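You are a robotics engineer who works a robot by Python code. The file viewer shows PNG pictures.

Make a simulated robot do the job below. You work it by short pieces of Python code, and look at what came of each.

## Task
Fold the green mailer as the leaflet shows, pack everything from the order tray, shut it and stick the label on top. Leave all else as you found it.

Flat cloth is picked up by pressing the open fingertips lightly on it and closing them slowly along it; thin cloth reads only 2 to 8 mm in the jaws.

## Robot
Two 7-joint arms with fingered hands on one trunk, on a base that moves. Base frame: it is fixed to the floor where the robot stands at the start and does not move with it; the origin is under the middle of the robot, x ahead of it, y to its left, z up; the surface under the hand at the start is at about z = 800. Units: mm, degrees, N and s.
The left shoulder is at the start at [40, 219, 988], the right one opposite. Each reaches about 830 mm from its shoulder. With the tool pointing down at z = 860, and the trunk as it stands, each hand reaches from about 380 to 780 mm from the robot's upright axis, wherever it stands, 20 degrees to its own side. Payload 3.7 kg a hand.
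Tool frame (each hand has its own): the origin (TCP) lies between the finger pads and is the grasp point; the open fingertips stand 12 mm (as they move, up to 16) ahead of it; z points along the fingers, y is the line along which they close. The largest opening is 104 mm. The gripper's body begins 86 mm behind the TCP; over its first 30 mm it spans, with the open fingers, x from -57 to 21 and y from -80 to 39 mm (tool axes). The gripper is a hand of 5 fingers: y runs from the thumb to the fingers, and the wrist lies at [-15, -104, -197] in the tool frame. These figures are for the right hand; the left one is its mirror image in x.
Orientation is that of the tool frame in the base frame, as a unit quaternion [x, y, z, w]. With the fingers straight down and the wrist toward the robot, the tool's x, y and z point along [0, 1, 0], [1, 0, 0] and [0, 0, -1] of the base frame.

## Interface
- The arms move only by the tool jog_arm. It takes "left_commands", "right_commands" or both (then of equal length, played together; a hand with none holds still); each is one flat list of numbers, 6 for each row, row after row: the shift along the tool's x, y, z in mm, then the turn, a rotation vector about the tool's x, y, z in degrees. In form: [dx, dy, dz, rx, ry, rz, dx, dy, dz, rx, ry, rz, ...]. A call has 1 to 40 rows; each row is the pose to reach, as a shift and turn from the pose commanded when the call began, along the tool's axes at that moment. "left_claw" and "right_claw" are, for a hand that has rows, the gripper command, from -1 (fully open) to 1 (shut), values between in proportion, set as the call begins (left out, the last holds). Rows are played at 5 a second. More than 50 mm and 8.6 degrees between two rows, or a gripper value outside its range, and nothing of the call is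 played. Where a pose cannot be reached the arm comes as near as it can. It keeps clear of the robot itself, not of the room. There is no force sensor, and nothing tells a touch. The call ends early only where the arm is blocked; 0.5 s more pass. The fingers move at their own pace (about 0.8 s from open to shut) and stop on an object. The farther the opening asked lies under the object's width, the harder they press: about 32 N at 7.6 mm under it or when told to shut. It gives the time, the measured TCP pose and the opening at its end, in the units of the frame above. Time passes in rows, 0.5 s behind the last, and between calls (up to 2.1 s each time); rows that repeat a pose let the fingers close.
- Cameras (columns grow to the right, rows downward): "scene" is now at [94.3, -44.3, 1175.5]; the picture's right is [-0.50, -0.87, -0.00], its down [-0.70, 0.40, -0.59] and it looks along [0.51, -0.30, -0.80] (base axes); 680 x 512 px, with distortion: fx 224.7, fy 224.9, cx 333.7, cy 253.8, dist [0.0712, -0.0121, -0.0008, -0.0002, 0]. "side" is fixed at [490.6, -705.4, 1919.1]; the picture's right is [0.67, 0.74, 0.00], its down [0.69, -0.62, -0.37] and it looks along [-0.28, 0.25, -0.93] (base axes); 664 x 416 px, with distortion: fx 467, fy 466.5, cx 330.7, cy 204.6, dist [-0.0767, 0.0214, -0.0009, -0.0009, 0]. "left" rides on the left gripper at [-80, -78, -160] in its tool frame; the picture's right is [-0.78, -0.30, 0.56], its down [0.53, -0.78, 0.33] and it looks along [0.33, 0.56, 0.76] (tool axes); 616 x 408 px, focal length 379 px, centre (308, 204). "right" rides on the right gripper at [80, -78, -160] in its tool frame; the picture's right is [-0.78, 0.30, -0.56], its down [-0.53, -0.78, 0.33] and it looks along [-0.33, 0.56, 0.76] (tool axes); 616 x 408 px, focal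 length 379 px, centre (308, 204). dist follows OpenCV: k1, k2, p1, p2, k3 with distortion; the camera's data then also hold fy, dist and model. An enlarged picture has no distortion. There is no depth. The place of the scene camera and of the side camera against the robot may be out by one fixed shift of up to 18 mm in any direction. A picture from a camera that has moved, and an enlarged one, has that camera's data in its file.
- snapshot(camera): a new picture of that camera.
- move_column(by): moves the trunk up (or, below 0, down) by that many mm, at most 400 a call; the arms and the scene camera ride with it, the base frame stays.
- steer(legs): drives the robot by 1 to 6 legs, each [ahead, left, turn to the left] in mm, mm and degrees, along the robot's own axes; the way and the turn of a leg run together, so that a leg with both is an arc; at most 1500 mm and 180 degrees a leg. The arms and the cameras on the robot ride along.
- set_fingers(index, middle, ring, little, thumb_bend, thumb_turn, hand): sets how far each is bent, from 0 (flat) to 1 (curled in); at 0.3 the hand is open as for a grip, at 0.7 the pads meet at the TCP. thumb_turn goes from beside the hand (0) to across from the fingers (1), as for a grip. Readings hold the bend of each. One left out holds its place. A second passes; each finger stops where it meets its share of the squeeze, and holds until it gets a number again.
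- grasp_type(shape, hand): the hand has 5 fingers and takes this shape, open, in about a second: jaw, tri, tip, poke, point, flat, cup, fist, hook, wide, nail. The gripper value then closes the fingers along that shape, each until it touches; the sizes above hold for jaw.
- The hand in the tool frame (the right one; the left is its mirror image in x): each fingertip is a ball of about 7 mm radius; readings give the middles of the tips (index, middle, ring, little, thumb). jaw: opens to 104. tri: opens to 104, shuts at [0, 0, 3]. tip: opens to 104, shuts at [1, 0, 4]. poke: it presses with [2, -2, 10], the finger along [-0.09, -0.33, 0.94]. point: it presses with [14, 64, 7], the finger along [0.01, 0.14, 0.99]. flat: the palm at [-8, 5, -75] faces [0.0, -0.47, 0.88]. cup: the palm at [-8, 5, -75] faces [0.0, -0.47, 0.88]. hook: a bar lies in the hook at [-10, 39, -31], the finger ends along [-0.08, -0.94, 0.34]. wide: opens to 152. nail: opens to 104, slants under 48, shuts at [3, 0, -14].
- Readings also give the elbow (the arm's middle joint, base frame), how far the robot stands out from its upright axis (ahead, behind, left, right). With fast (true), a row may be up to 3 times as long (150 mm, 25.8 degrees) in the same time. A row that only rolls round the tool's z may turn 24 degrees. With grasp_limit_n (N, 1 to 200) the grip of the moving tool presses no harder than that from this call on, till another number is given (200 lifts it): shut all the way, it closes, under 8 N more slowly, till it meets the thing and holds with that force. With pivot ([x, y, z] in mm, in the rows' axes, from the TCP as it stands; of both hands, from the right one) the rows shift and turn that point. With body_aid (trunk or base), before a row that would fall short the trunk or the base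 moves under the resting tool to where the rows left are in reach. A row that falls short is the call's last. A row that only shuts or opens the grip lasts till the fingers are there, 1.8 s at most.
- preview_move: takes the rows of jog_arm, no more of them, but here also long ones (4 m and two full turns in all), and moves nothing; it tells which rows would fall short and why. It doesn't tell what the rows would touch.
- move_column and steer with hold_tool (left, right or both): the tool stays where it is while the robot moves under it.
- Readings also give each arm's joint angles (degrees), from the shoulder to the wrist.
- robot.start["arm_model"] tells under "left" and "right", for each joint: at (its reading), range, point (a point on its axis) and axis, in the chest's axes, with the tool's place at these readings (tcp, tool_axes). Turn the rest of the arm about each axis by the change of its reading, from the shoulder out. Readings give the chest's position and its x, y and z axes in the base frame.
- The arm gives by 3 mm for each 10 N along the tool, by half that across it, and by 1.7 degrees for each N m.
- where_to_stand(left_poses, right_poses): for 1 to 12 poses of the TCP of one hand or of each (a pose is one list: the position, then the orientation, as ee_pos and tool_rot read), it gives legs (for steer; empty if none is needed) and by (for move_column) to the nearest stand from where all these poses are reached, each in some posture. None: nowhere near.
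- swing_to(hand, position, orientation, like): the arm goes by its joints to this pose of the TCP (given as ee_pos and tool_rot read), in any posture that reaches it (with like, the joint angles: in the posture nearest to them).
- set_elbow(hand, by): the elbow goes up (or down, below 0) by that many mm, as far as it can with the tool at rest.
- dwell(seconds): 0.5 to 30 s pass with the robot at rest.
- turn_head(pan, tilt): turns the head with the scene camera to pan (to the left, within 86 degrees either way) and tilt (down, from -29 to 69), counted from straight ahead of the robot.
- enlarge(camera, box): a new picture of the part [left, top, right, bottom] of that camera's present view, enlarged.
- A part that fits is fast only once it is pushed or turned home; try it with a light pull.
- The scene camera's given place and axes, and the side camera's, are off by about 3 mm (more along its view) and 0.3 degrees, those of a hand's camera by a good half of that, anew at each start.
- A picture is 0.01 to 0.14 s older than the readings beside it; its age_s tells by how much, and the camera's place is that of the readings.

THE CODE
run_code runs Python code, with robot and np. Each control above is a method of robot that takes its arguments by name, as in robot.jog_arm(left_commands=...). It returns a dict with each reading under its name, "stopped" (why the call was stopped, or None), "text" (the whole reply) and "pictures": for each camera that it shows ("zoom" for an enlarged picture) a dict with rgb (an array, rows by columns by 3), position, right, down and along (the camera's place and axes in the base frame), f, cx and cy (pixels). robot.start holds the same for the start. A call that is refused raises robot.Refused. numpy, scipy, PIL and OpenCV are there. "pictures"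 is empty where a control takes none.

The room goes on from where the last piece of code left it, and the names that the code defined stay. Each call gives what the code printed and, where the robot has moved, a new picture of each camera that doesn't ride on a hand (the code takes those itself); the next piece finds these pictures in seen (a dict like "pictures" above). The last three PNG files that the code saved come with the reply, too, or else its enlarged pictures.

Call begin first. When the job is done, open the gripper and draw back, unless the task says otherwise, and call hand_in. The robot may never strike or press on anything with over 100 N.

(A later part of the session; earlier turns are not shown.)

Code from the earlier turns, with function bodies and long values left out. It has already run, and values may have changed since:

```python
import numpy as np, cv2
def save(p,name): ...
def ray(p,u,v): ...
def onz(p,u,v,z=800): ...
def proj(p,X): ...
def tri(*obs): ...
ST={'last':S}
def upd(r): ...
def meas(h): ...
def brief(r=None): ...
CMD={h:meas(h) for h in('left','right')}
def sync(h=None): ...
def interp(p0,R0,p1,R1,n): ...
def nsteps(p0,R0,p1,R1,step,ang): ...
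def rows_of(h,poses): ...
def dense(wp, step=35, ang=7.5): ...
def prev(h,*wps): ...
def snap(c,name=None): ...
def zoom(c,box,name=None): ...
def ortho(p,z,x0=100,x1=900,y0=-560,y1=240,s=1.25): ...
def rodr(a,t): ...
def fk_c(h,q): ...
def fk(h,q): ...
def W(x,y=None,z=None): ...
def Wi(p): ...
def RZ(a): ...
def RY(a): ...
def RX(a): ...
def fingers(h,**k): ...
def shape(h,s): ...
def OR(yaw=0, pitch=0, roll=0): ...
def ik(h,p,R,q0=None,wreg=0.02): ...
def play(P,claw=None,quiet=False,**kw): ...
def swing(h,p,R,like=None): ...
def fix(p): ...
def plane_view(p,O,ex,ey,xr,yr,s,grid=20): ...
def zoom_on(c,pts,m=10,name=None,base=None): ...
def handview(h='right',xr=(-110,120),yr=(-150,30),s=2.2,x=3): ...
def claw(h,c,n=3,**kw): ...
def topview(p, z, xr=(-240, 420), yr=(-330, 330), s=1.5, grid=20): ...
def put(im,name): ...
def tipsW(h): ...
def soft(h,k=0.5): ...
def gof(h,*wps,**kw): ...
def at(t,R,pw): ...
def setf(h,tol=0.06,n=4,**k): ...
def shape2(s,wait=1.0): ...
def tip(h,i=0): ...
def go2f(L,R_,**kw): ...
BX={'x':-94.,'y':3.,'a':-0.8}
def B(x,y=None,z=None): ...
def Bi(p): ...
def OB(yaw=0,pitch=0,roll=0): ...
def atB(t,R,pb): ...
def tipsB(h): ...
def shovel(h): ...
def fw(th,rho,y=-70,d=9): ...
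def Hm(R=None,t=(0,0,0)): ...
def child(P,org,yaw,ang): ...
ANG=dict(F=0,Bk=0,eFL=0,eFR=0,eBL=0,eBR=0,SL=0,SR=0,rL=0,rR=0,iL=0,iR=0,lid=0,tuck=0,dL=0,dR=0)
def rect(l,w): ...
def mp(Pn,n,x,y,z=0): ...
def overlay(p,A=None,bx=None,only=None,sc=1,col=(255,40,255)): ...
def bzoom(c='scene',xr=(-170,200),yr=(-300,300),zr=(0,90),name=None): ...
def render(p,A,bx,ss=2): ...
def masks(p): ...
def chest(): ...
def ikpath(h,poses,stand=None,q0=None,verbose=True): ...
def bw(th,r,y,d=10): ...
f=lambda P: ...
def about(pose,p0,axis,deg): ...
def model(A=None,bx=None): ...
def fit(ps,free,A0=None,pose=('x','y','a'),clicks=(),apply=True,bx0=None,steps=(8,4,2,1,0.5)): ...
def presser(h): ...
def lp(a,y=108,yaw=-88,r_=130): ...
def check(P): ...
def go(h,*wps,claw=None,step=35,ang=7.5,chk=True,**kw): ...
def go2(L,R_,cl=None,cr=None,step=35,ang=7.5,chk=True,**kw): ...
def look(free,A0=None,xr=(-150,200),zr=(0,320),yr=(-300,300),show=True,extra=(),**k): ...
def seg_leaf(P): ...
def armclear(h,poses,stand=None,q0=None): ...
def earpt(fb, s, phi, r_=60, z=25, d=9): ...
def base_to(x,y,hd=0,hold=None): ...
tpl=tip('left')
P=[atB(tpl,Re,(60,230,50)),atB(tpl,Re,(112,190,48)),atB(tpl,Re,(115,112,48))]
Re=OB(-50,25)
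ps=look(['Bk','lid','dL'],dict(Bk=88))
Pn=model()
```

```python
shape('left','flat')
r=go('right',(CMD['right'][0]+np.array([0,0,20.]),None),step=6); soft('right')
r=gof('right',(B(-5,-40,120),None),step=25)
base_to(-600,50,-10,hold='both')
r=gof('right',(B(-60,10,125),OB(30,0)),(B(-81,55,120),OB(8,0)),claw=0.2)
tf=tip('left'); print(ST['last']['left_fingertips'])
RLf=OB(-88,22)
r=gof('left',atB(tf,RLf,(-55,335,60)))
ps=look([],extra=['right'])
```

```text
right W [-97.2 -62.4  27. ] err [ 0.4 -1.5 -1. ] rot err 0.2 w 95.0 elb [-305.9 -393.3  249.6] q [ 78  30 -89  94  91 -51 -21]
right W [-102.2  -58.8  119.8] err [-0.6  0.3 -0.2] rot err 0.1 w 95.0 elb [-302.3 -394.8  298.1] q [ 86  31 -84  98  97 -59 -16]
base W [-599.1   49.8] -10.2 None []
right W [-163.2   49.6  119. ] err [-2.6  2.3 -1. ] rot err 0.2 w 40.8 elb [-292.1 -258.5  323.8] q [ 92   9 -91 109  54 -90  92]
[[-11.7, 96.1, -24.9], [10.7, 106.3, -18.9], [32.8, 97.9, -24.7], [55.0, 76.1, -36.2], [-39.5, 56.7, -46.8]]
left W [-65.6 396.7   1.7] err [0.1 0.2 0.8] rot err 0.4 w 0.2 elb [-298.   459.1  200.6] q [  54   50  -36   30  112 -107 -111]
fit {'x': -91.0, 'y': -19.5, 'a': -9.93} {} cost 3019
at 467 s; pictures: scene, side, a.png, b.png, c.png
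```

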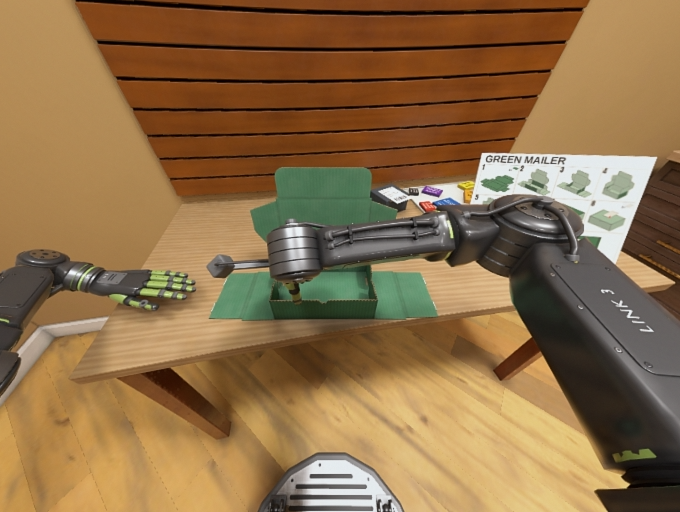

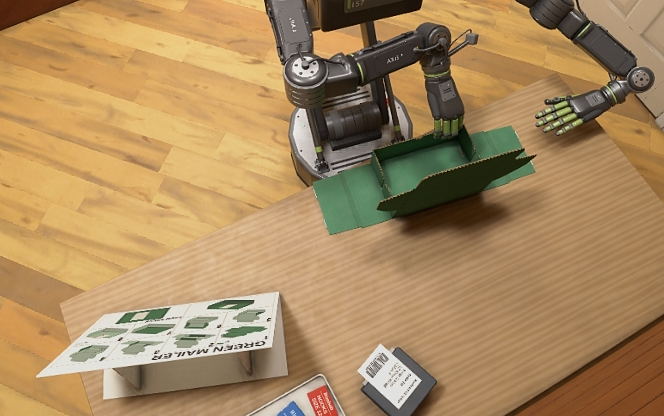

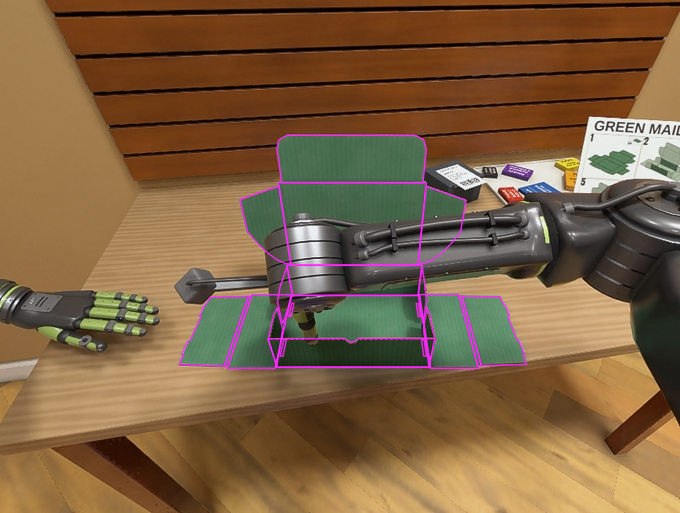

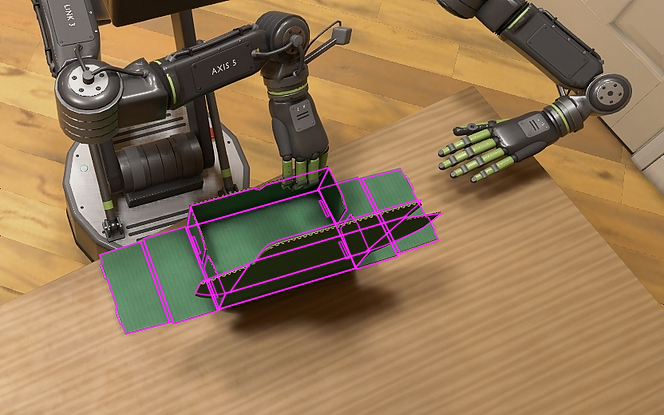

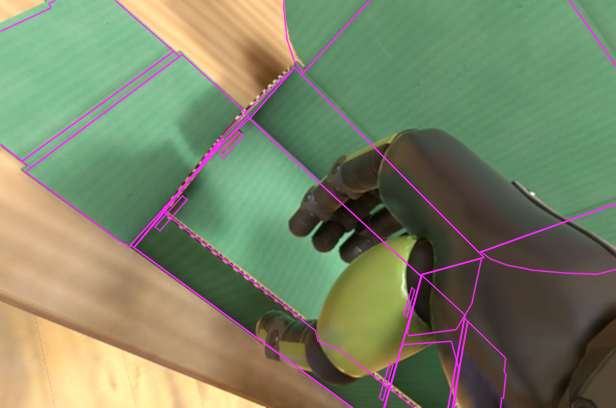

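```python
r=gof('right',(B(-81,55,100),OB(8,3)))
r=go('right',(B(-81,55,57),OB(8,3)),step=15)
r=claw('right',1,6,grasp_limit_n=25)
G0=CMD['right']
a0=B(81,-200,0); ax=B(81,0,0)-B(81-25,-100,0)   # axis runs back-left
ax=B(81+30,-100,0)-B(81,-200,0)
ax=B(0,100,0)-B(0,0,0)+0.3*(B(100,0,0)-B(0,0,0))
a0=B(78,-280,0)
print(Bi(about(G0,a0,ax,9)[0]))
r=go('right',*[about(G0,a0,ax,d) for d in(2,4,6,8,9)],step=10)
r=gof('left',atB(tf,RLf,(-50,330,22)),step=15)
zs=bzoom(xr=(-100,200),zr=(0,300)); zd=bzoom('side',xr=(-100,200),zr=(0,300)); pl=snap('left')
A,bx=fit([zs,zd],[],pose=('x','y','a','z','rx','ry'),apply=False,bx0=dict(z=22,rx=2,ry=8))
Pn=model(A,bx); print([Bi(mp(Pn,'iL',75,y)) for y in(-76,0,76)])
put(overlay(zs,A,bx),'a.png');put(overlay(zd,A,bx),'b.png');put(overlay(pl,A,bx),'c.png')
```

```text
right W [-160.7   49.9  100.4] err [0.6 1.3 0.4] rot err 0.5 w 40.8 elb [-292.3 -256.3  310.1] q [ 90   9 -94 111  49 -89  95]
right W [-162.6   47.6   57.2] err [-1.3 -1.   0.2] rot err 0.2 w 40.8 elb [-289.7 -253.4  289.1] q [ 86   9 -98 110  43 -87  97]
[-69.5  51.6  95.2]
right W [-150.7   41.6   95.1] err [-0.1 -1.7 -0.1] rot err 0.2 w 0.1 elb [-296.1 -273.5  304.7] q [ 88  12 -90 105  56 -84  88]
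left W [-62.2 391.9 -36.2] err [-1.   0.2  0.9] rot err 0.4 w 0.2 elb [-273.2  424.1  198.5] q [  58   43  -38   14  106 -108 -122]
fit {'x': -98.0, 'y': -27.0, 'a': -12.43, 'z': 20.0, 'rx': -0.25, 'ry': 14.5} {} cost 4121
[array([ 80.1, 275.4,   1.3]), array([  6.6, 278.6,  20.3]), array([-66.9, 281.9,  39.3])]
at 475 s; pictures: scene, side, a.png, b.png, c.png
```

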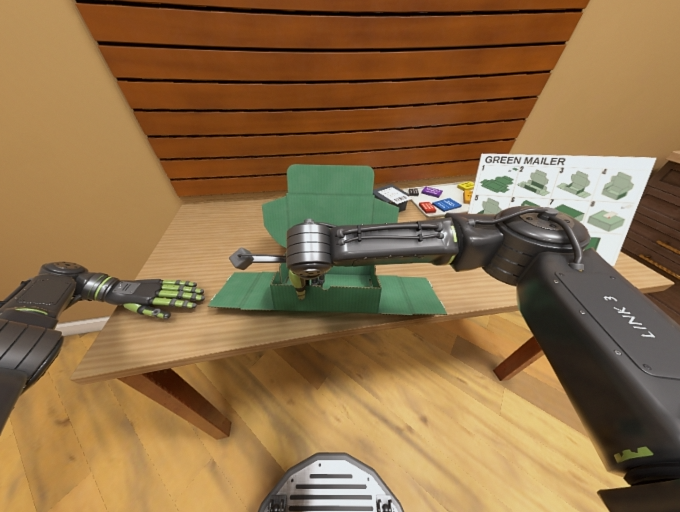

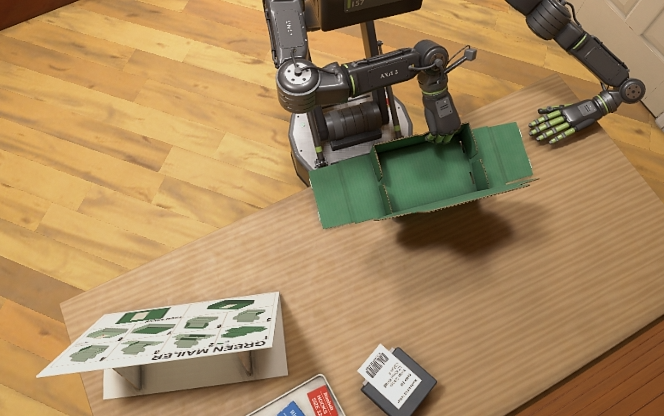

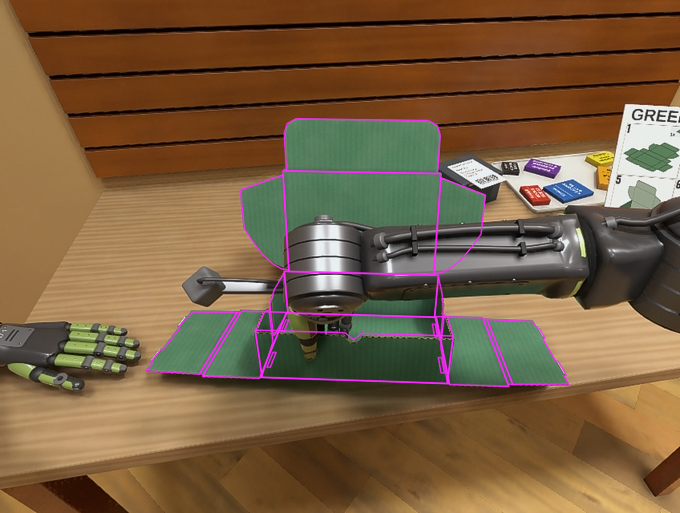

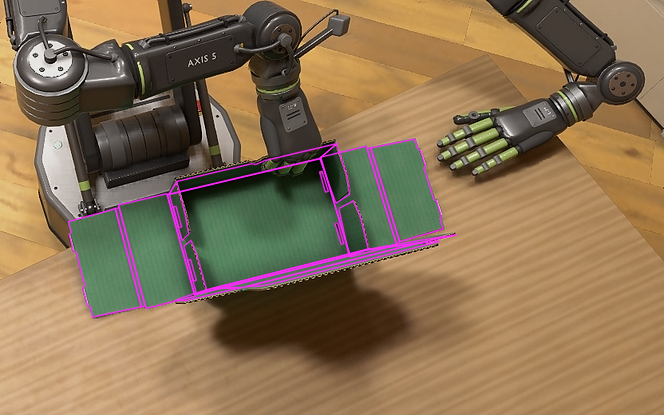

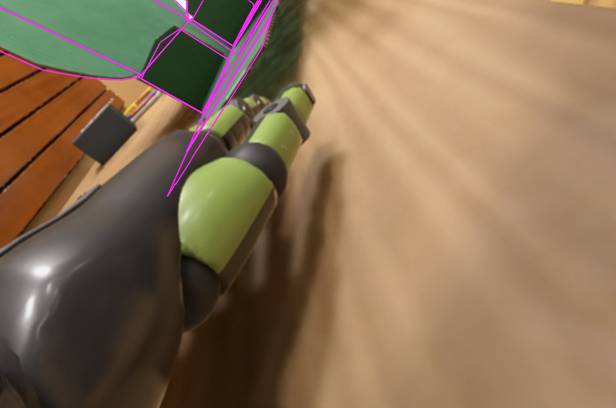

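```python
r=go('left',atB(tf,RLf,(-60,315,13)),atB(tf,RLf,(-60,245,13)),step=10)
print(tipsB('left'))
r=go('right',*[about(G0,a0,ax,d) for d in(6,3,0.5)],step=8)
r=claw('right',0.2,5)
r=gof('right',(G0[0]+np.array([0,0,65.]),None),step=15)
zs=bzoom(xr=(-100,200),zr=(0,300)); zd=bzoom('side',xr=(-100,200),zr=(0,300))
A,bx=fit([zs,zd],['SL','rL','iL'],pose=('x','y','a','z','rx','ry'),apply=False,bx0=dict(z=5,rx=2,ry=2))
put(overlay(zs,A,bx),'a.png');put(overlay(zd,A,bx),'b.png')
```

```text
left W [-85.6 309.4 -47.5] err [-0.  -0.3 -1.4] rot err 0.4 w 0.2 elb [-341.7  462.   149.9] q [  36   49  -30   56  114  -92 -100]
[[-60.4 244.5  11.3]
 [-37.4 233.7   9.5]
 [-15.9 244.4  12. ]
 [  5.4 269.7  14.6]
 [-89.9 288.2  16.8]]
right W [-162.1   45.7   60.2] err [-1.2 -2.8  1. ] rot err 0.3 w 0.1 elb [-290.  -254.8  292.6] q [ 86   9 -98 110  44 -87  97]
right W [-160.9   46.7  122.5] err [ 0.4 -1.9  0.5] rot err 0.4 w 41.0 elb [-289.6 -259.6  324.8] q [ 92   9 -92 111  52 -90  94]
fit {'x': -99.0, 'y': -25.5, 'a': -13.18, 'z': 3.0, 'rx': 0.5, 'ry': 1.75} {'SL': 8.0, 'rL': -1.0, 'iL': 12.0} cost 3105
at 482 s; pictures: scene, side, a.png, b.png
```

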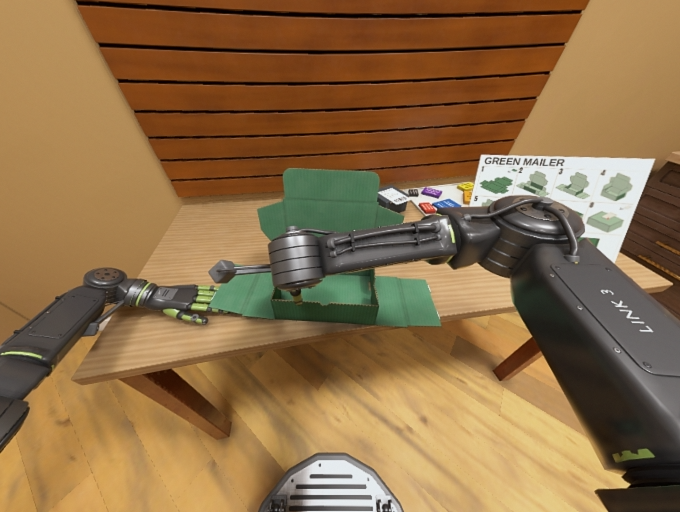

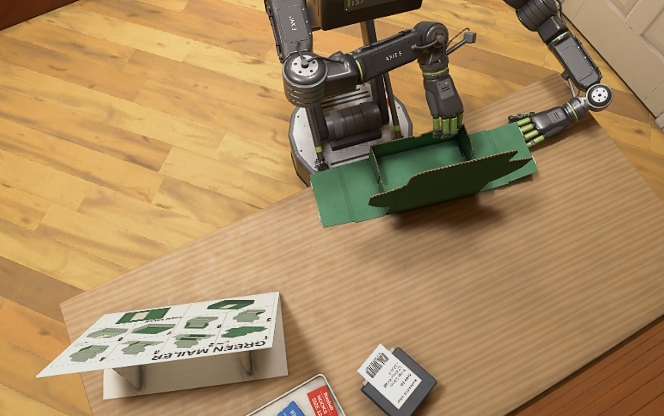

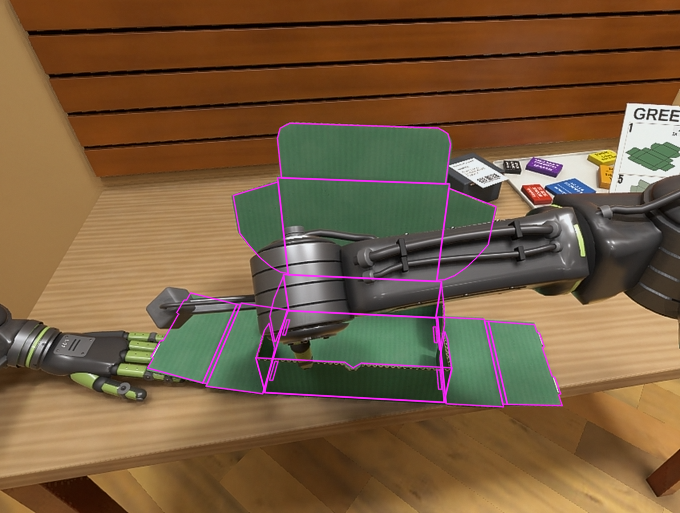

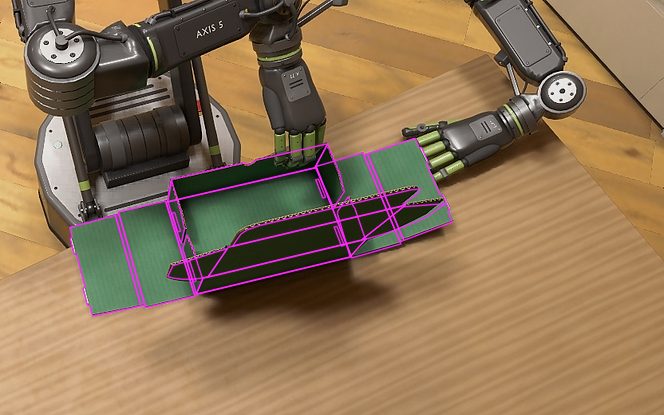

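```python
BX.update(x=-99,y=-25.5,a=-13.2); ANG.update(SL=9,iL=10)
r=gof('right',(B(-55,10,128),OB(30,0)),(B(-5,-42,120),OB(82,0)),claw=-1)
r=gof('right',(B(0,-42,30),None),step=20); r=go('right',(B(0,-42,8),None),step=4)
print(tipsB('right'),tipsB('left'))
ps=look(['SL','iL'],show=False)
def sidept(s,al,psi,l,x=0,d=9):
    a=np.radians(al); rr=np.radians(al+min(psi/2,90)); g=np.radians(al+psi)
    y=127.8+78.5*np.cos(a)+6.2*np.cos(rr)+l*np.cos(g)+d*np.sin(g)
    z=1.5+78.5*np.sin(a)+6.2*np.sin(rr)+l*np.sin(g)-d*np.cos(g)
    return (x,s*y,z)
tmid=tip('left',1)
P=[atB(tmid,OB(-90,20),sidept(1,al,ps_,l,x)) for al,ps_,l,x in[(12,8,32,-30),(18,14,38,-20),(26,20,44,-10),(35,26,48,0),(45,28,50,0),(55,28,50,0)]]
print(Bi(P[0][0]+P[0][1].apply(tmid)))
r=go('left',*P,step=10,ang=4)
ps=look(['SL','rL','iL','eFL','eBL'],dict(SL=55,rL=14,iL=14),extra=['right'],yr=(-150,300))
```

```text
right W [-113.4  -65.9  119.3] err [ 0.1 -0.6 -0.7] rot err 0.1 w 95.8 elb [-351.8 -374.8  303.8] q [ 88  33 -86  91 103 -59 -25]
right W [-110.5  -65.9   31.2] err [-1.9  0.5  1.2] rot err 0.1 w 95.8 elb [-351.6 -365.1  255.8] q [ 78  31 -88  87  97 -52 -29]
right W [-107.1  -65.7   12.8] err [1.5 0.7 4.8] rot err 1.1 w 95.2 elb [-354.  -365.1  242.3] q [ 75  31 -87  86  96 -50 -32]
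[[   3.6   16.9   10.9]
 [  18.7   14.9   10.2]
 [  36.4   14.1   14.2]
 [  52.     8.8   33. ]
 [  -7.2 -100.4   11.4]] [[-68.  248.1  12.4]
 [-44.3 240.7   6.2]
 [-24.8 250.1  12.5]
 [ -3.8 277.2  15.2]
 [-99.9 289.9  18.1]]
fit {'x': -98.0, 'y': -24.5, 'a': -13.2} {'SL': 9.5, 'iL': 9.0} cost 4078
[-30.  243.7  22. ]
left W [-46.1 252.7  68.7] err [-1.5  0.9 -1.6] rot err 0.2 w 0.2 elb [-286.   434.6  190.1] q [ 54  45 -35  58 112 -98 -86]
fit {'x': -97.5, 'y': -26.5, 'a': -13.2} {'SL': 61.5, 'rL': 1.5, 'iL': 14.0, 'eFL': 96.5, 'eBL': 86.0} cost 3026
at 494 s; pictures: scene, side, a.png, b.png, c.png
```

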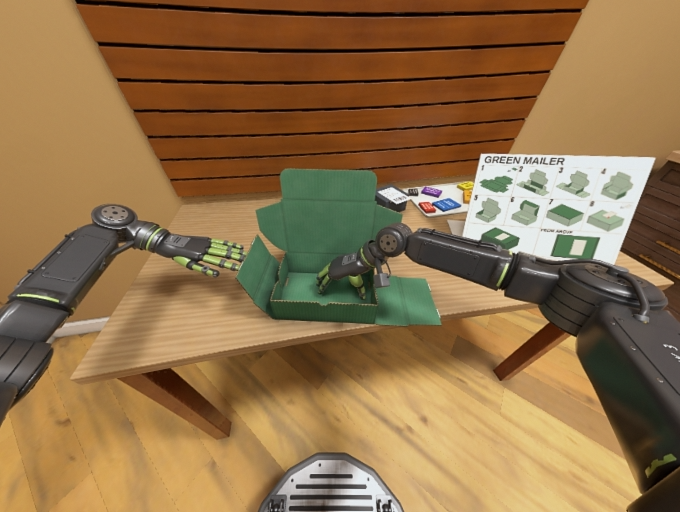

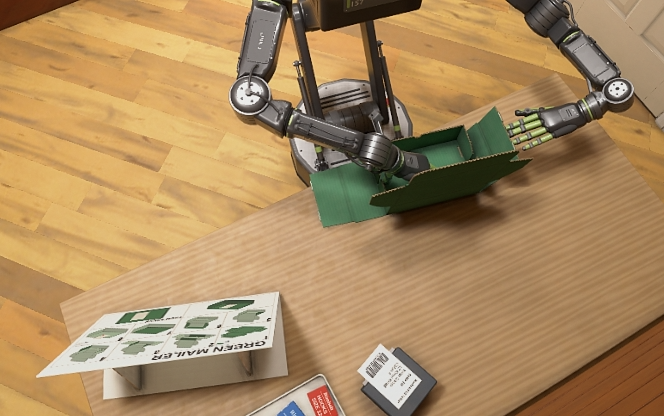

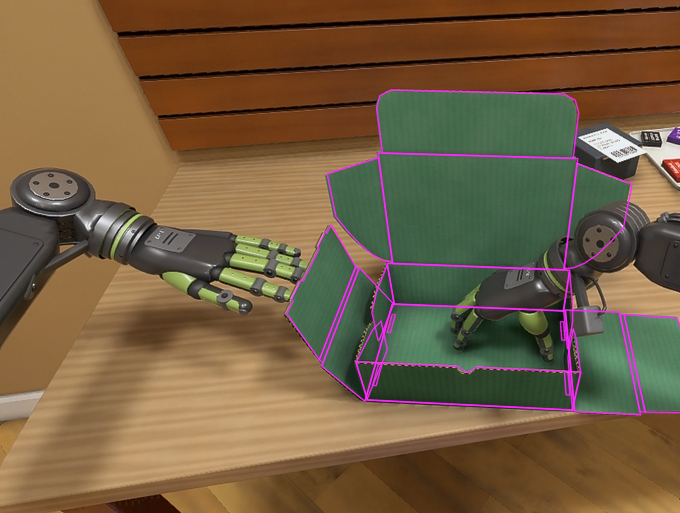

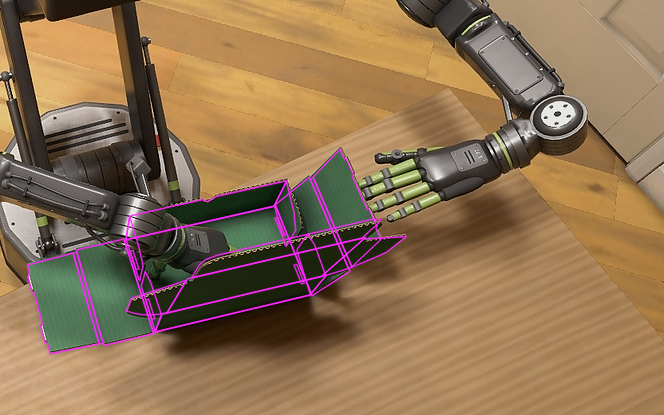

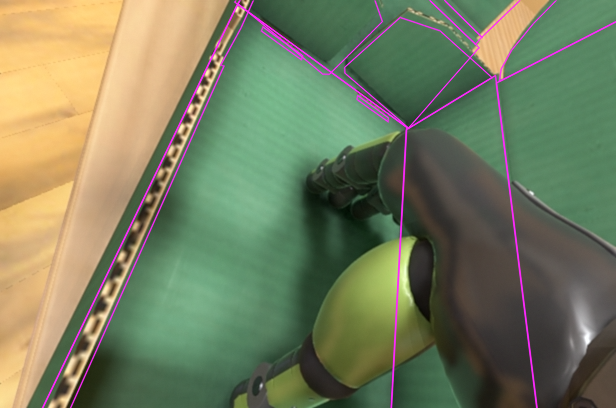

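```python
ANG.update(eFL=90,eBL=90)
P=[atB(tmid,OB(-90,pt),sidept(1,al,ps_,50,0)) for al,ps_,pt in[(68,17,18),(76,17,16),(84,17,14),(90,20,12),(90,30,10),(90,40,8),(90,50,6)]]
r=go('left',*P,step=10,ang=4)
ps=look(['SL','rL','iL'],dict(SL=90,rL=25,iL=25),extra=['right'],yr=(-100,220),zr=(0,200),xr=(-100,100))
```

```text
left W [-64.8 161.2 100.2] err [-0.5 -2.9  1.8] rot err 0.5 w 0.2 elb [-267.5  414.6  196.7] q [ 58  41 -41  78 100 -92 -63]
fit {'x': -98.5, 'y': -26.5, 'a': -13.45} {'SL': 90.0, 'rL': 22.0, 'iL': 23.0} cost 8985
at 500 s; pictures: scene, side, a.png, b.png, c.png
```

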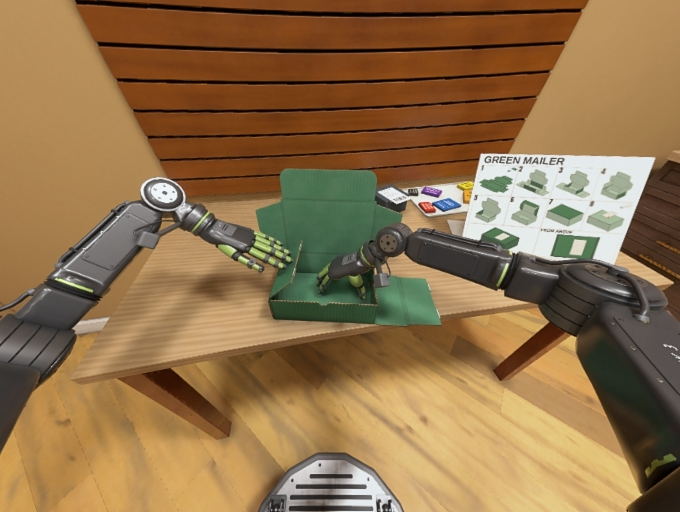

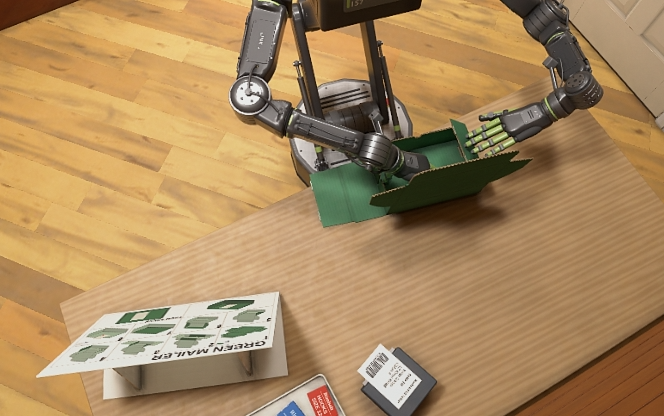

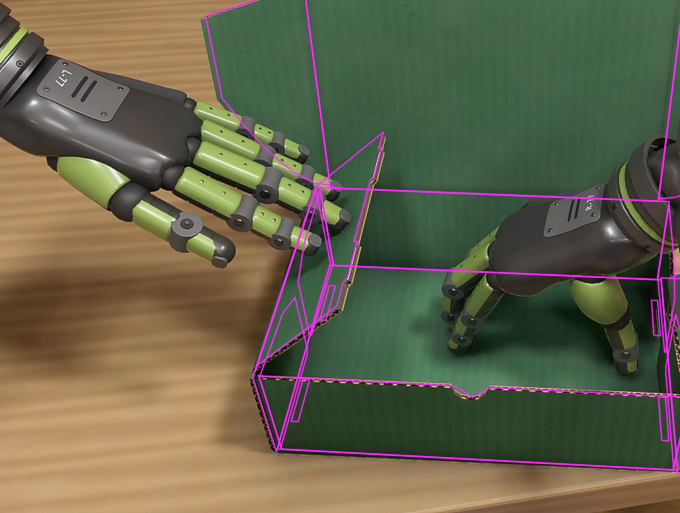

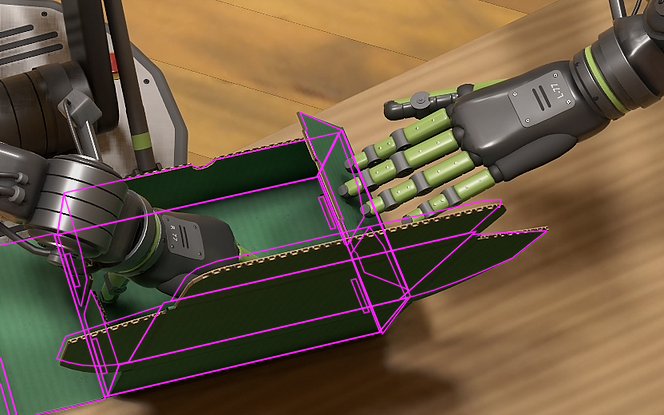

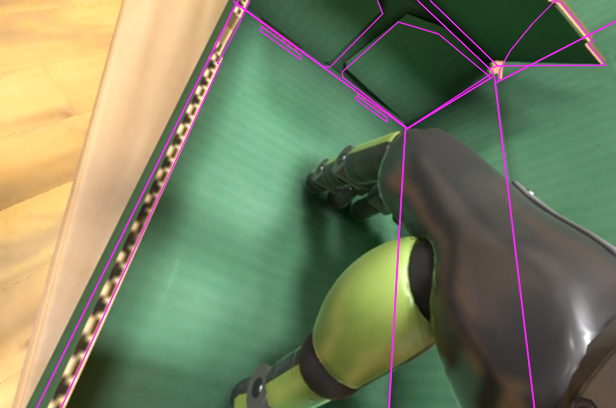

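```python
P=[atB(tmid,OB(-90,pt),sidept(1,90,ps_,52,0)) for ps_,pt in[(60,3),(70,0),(80,-3),(88,-6),(96,-9),(104,-12),(112,-15)]]
r=go('left',*P,step=8,ang=4); print(tipsB('left'))
ps=look([],dict(SL=90,rL=54,iL=54),extra=['right'],yr=(-20,200),zr=(0,130),xr=(-100,100),pose=())
put(np.asarray(ps[0]['rgb']),'a.png')
```

```text
left W [-69.2 143.1  84. ] err [-0.4 -2.5  0.2] rot err 0.5 w 0.2 elb [-246.3  387.6  214.3] q [ 66  36 -53  84  86 -95 -51]
[[-21.2  75.4  81.2]
 [  0.4  63.4  76.4]
 [ 22.   70.2  82.7]
 [ 44.3  89.2 100. ]
 [-50.3 105.  114.9]]
fit {'x': -98.5, 'y': -26.5, 'a': -13.45} {} cost 8417
at 504 s; pictures: scene, side, b.png, c.png, a.png
```

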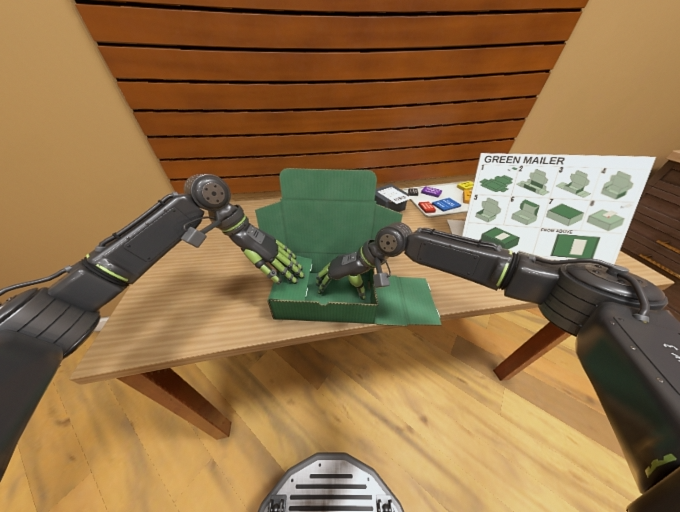

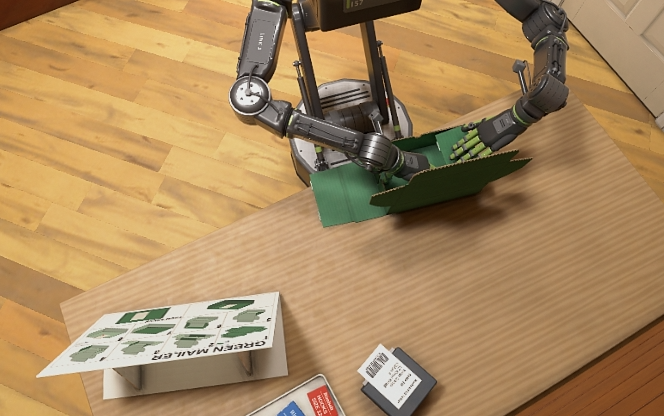

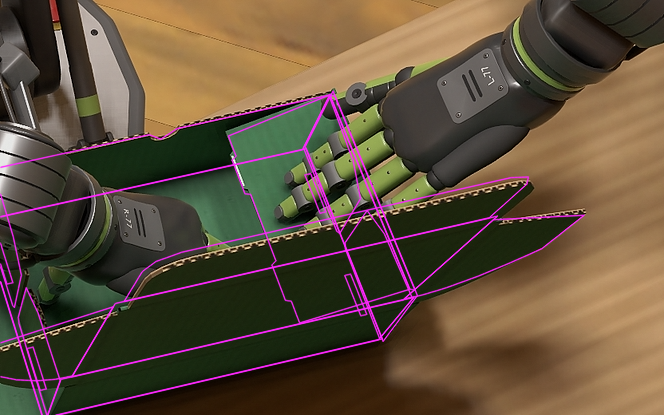

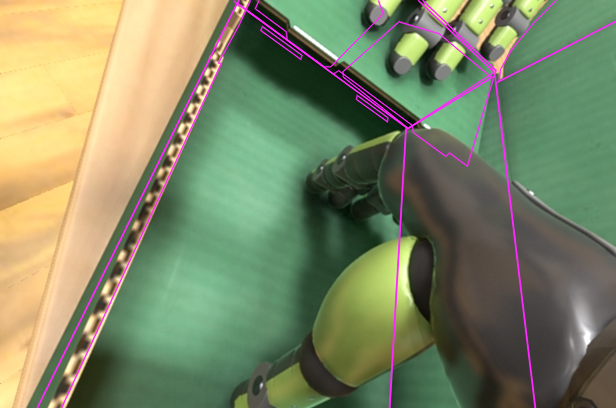

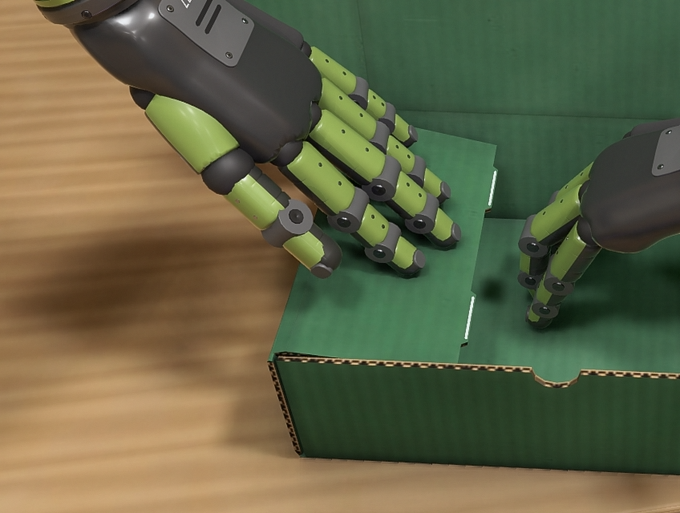

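```python
P=[atB(tmid,OB(-90,pt),sidept(1,al,ps_,52,0)) for al,ps_,pt in[(90,95,-10),(90,75,-3),(88,55,3),(75,45,8),(62,40,12),(48,35,14)]]
r=go('left',*P,step=15,ang=5); soft('left')
r=gof('left',atB(tmid,OB(-90,15),(0,260,150)))
shape('left','jaw'); upd(robot.dwell(seconds=1))
ps=look(['SL','rL','iL'],dict(SL=58,rL=25,iL=25),extra=['right'],yr=(-100,260),zr=(0,200),xr=(-100,100))
print(ST['last']['left_fingertips'])
```

```text
left W [-41.1 262.3  75.6] err [-0.1  0.3 -0.4] rot err 0.2 w 0.2 elb [-280.2  439.4  204.6] q [ 58  46 -39  59 109 -99 -84]
left W [-27.2 319.7 107.6] err [-0.5 -1.8 -0.8] rot err 0.4 w 0.2 elb [-271.8  437.9  232.1] q [  66   46  -38   45  107 -108  -91]
fit {'x': -98.0, 'y': -26.5, 'a': -13.07} {'SL': 67.5, 'rL': 39.0, 'iL': 23.0} cost 7700
[[-6.6, 58.7, 3.0], [11.0, 58.0, 3.6], [27.5, 59.9, 0.7], [42.9, 53.8, -17.4], [-0.1, -59.4, 1.9]]
at 513 s; pictures: scene, side, a.png, b.png, c.png
```

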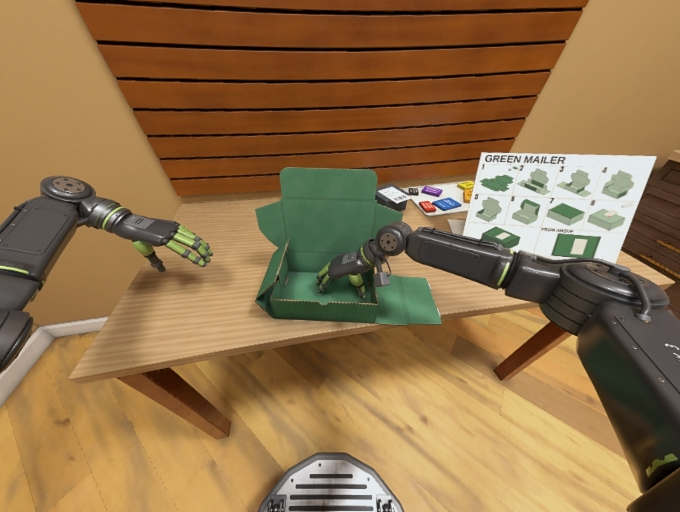

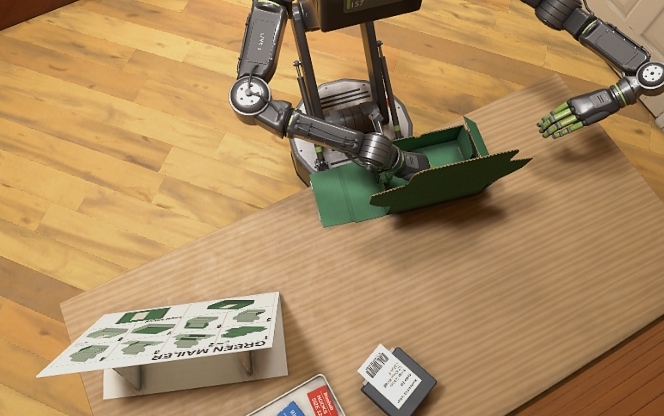

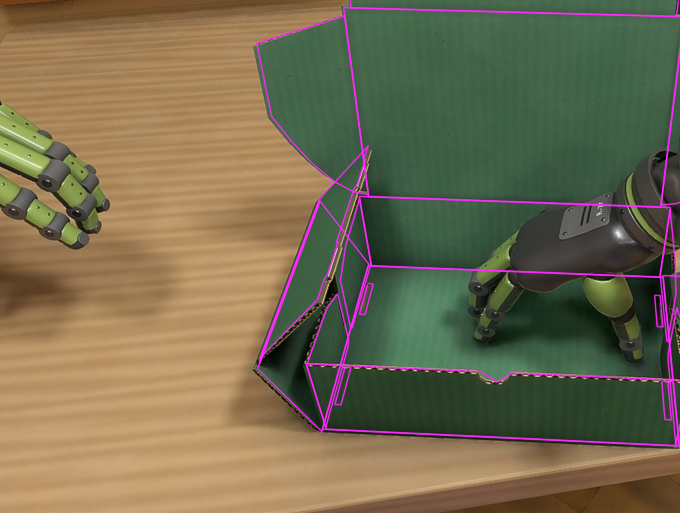

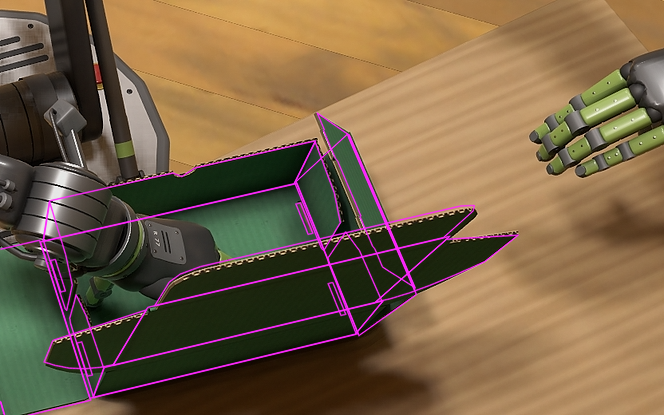

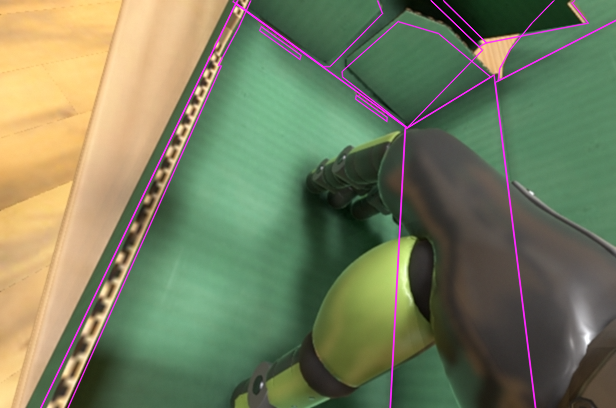

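```python
HS={'left':1,'right':-1}
def ftip(g): return np.array([0,g,3.5])
def rollpose(h,al,psi,pt,g,l=50,x=-6):
    s=HS[h]; return atB(ftip(g),OB(-90*s,pt),sidept(s,al,psi,l,x))
def g2c(g): return float(np.clip(1-(2*g-14)/52,-1,1))
def thumbgap(h,psi,pt,l=50,yt=139):
    y=abs(sidept(1,90,psi,l)[1]); return (yt-y)/np.cos(np.radians(pt))/2
h='left'
r=gof(h,rollpose(h,55,50,22,59),claw=-1)
r=go(h,*[rollpose(h,al,ps_,22,59) for al,ps_ in[(65,58),(73,63),(81,68),(88,74),(90,84),(90,94),(90,104)]],step=8)
print(tipsB(h))
gt=thumbgap(h,104,22); print(gt)
for g in np.linspace(59,gt,5)[1:]:
    r=go(h,rollpose(h,90,104,22,g),rollpose(h,90,104,22,g),claw=g2c(g),quiet=True,chk=False,grasp_limit_n=30)
print(tipsB(h))
ps=look([],dict(SL=90,rL=52,iL=52),extra=['left','right'],yr=(-20,200),zr=(0,130),xr=(-100,100),pose=())
put(np.asarray(ps[0]['rgb']),'a.png')
```

```text
left W [-52.8 194.8 104.3] err [0.  0.1 0.6] rot err 0.4 w 98.5 elb [-279.   424.9  186.7] q [ 55  43 -35  67 113 -94 -76]
left W [-75.3  99.6  60.3] err [-0.5 -0.2 -1.3] rot err 0.4 w 98.7 elb [-278.3  397.5  156.9] q [ 50  36 -38  76 108 -82 -70]
[[-12.8  72.4  79.5]
 [  6.3  70.7  77.5]
 [ 21.3  72.3  82.2]
 [ 36.3  84.4  97.8]
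 [ -6.8 182.3  35.4]]
36.01106173152649
[[-11.6  74.4  77.7]
 [  6.   72.8  78.2]
 [ 21.   78.1  80.9]
 [ 37.   81.6  92.2]
 [ -5.9 137.4  53. ]]
fit {'x': -98.0, 'y': -26.5, 'a': -13.07} {} cost 8384
at 526 s; pictures: scene, side, b.png, c.png, a.png
```

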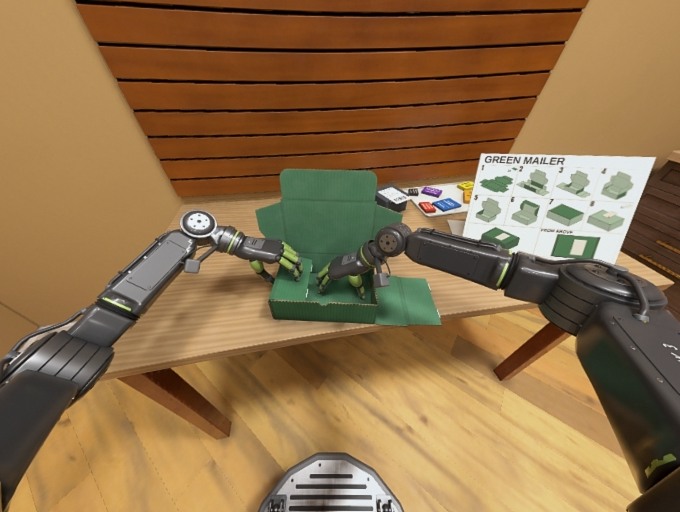

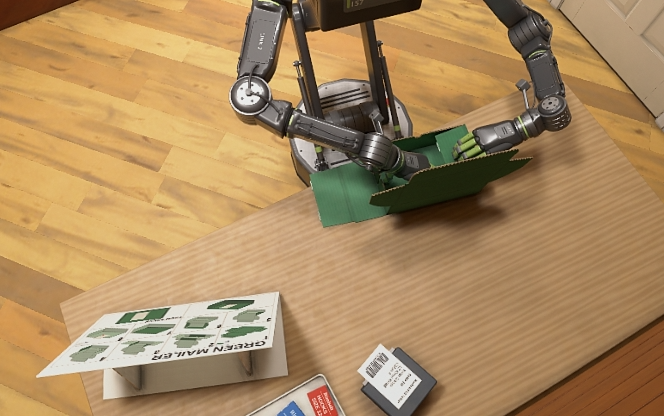

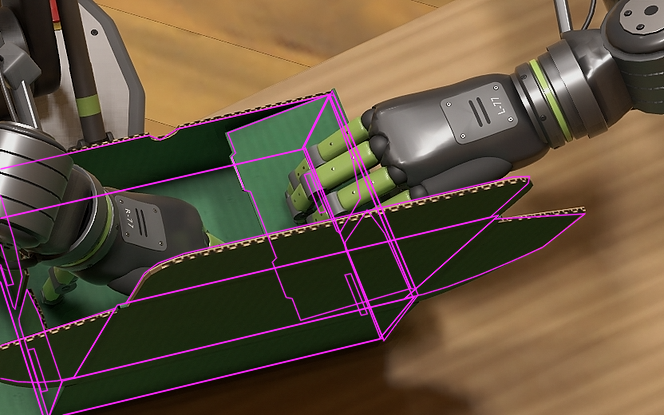

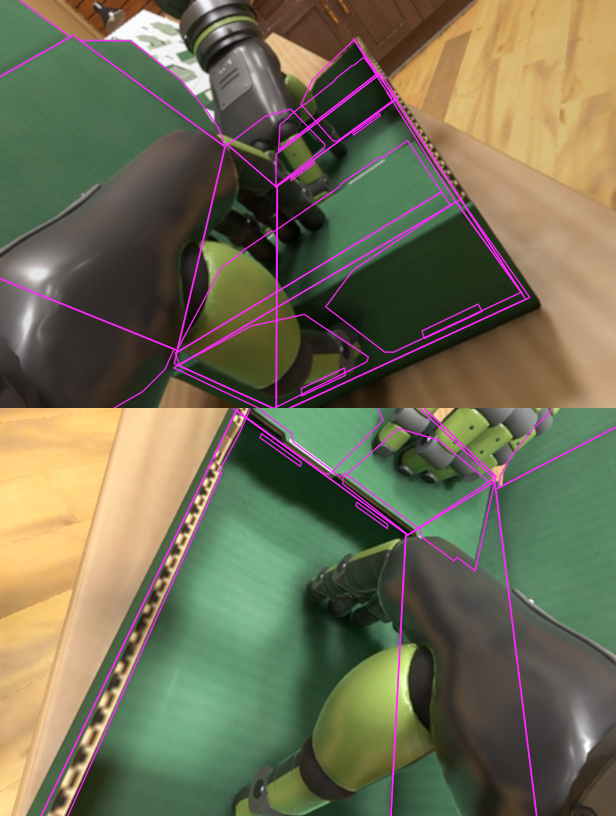

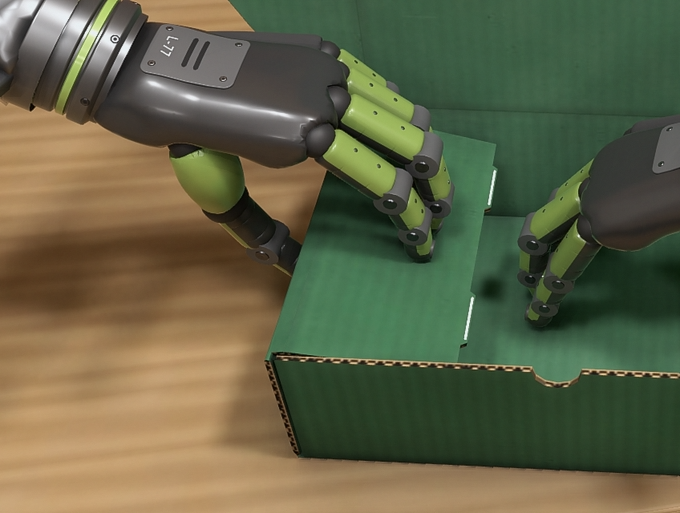

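```python
g=gt
def rollstep(h,g,psi,pt,l=50):
    g2=thumbgap(h,psi,pt,l)
    if g-g2<1.6: g2=g
    r=go(h,rollpose(h,90,psi,pt,g,l),step=6,ang=3,quiet=True)
    if g2!=g: r=go(h,rollpose(h,90,psi,pt,g2,l),claw=g2c(g2),quiet=True,chk=False)
    T=tipsB(h); print(psi,'g %.1f'%g2,'idx',T[0],'mid',T[1],'thumb',T[4],'want',np.array(sidept(HS[h],90,psi,l))[1:],'w',r[h+'_width']); return g2
for psi,pt in[(116,18),(128,13),(138,9),(147,5),(155,2),(162,0)]:
    g=rollstep(h,g,psi,pt)
ps=look([],dict(SL=90,rL=80,iL=80),extra=['left','right'],yr=(-20,200),zr=(0,130),xr=(-100,100),pose=())
put(np.asarray(ps[0]['rgb']),'a.png'); put(np.asarray(ps[1]['rgb']),'b.png'); put(np.vstack([ps[2]['rgb'],ps[3]['rgb']]),'c.png')
```

```text
116 g 34.4 idx [-10.8  73.3  67.1] mid [ 6.1 73.6 67. ] thumb [ -5.6 141.3  45.8] want [73.7 69.5] w 56.2
128 g 31.7 idx [-12.6  78.3  57.6] mid [ 4.8 78.5 57.4] thumb [ -6.3 136.9  43.7] want [77.3 59. ] w 47.2
138 g 28.9 idx [-12.1  82.7  49. ] mid [ 4.5 82.1 49.4] thumb [ -7.8 137.5  41.1] want [81.9 51.1] w 42.7
147 g 26.1 idx [-11.5  87.9  42.2] mid [ 4.2 87.  42.2] thumb [ -6.5 138.3  38.1] want [87.1 44.7] w 38.1
155 g 23.3 idx [-12.6  96.1  37.4] mid [ 4.5 95.5 37.8] thumb [ -7.4 136.3  37.8] want [92.5 39.8] w 31.4
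162 g 20.7 idx [-10.2 102.4  35.7] mid [  6.2 100.6  36.8] thumb [ -5.4 136.4  37.8] want [97.7 36.2] w 29.4
fit {'x': -98.0, 'y': -26.5, 'a': -13.07} {} cost 8764
at 539 s; pictures: scene, side, a.png, b.png, c.png
```

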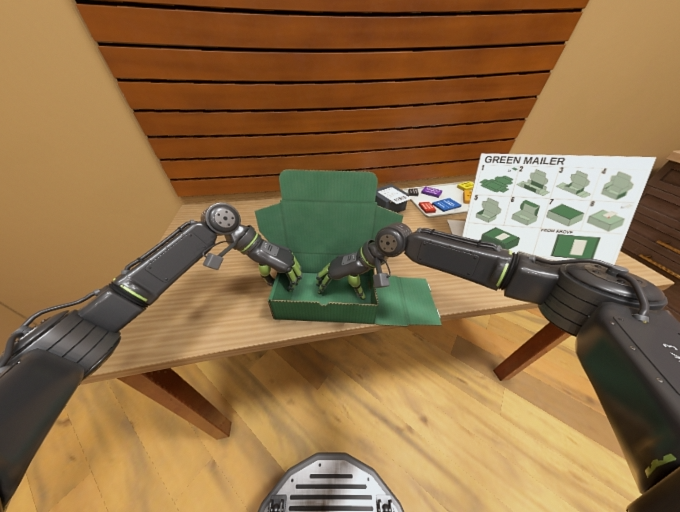

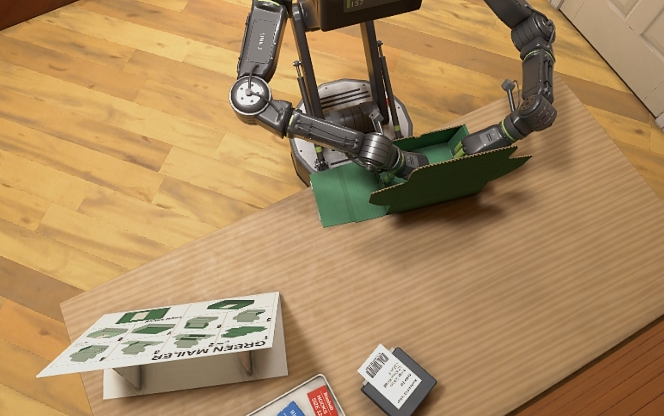

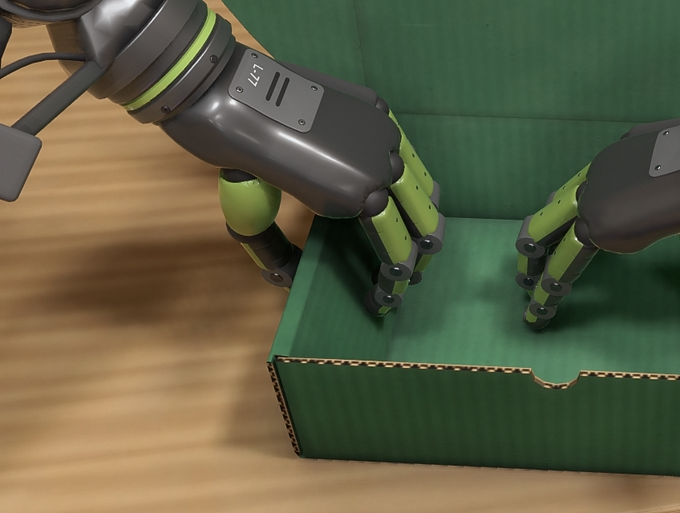

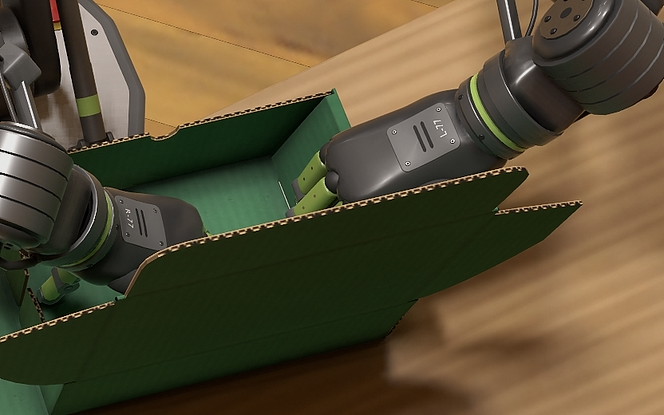

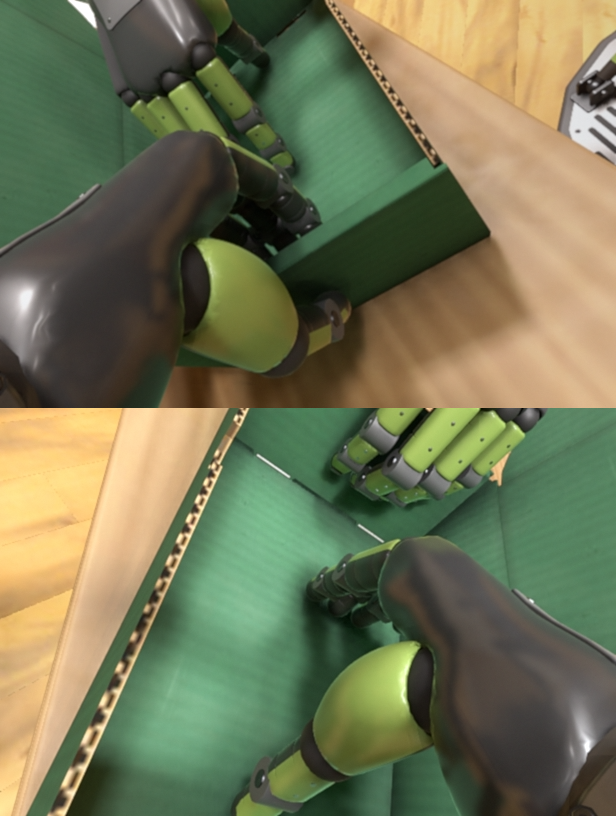

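```python
ims=[]
zb=[230,20,420,150]
for psi in (168,174):
    g=rollstep(h,g,psi,0); ims.append(zoom('right',zb)['rgb'])
r=go(h,(B(-6,124.7,35),OB(-90,0)),quiet=True)
r=claw(h,0.8,4); print(r['left_width'],tipsB(h)[[0,1,4]]); ims.append(zoom('right',zb)['rgb'])
r=claw(h,1,5,grasp_limit_n=30); print(r['left_width'],tipsB(h)[[0,1,4]]); ims.append(zoom('right',zb)['rgb'])
put(np.vstack([np.hstack(ims[:2]),np.hstack(ims[2:])]).astype(np.uint8),'a.png')
z=bzoom(yr=(-20,200),zr=(0,130),xr=(-100,100),name='b.png');z=bzoom('side',yr=(60,150),zr=(0,90),xr=(-90,90),name='c.png')
```

```text
168 g 18.3 idx [-12.6 102.3  33.5] mid [  3.8 102.2  33.3] thumb [ -6.6 135.6  34.8] want [102.4  33.6] w 25.2
174 g 15.8 idx [-10.9 105.8  34.8] mid [  5.2 105.9  34.1] thumb [ -5.8 135.7  36.1] want [107.4  31.5] w 21.5
17.6 [[-12.  109.8  34.8]
 [  6.  107.7  34.6]
 [ -5.4 135.1  35.9]]
16.2 [[-13.5 113.4  33.9]
 [  4.1 112.2  33.3]
 [ -6.1 136.6  35.9]]
at 548 s; pictures: scene, side, a.png, b.png, c.png
```

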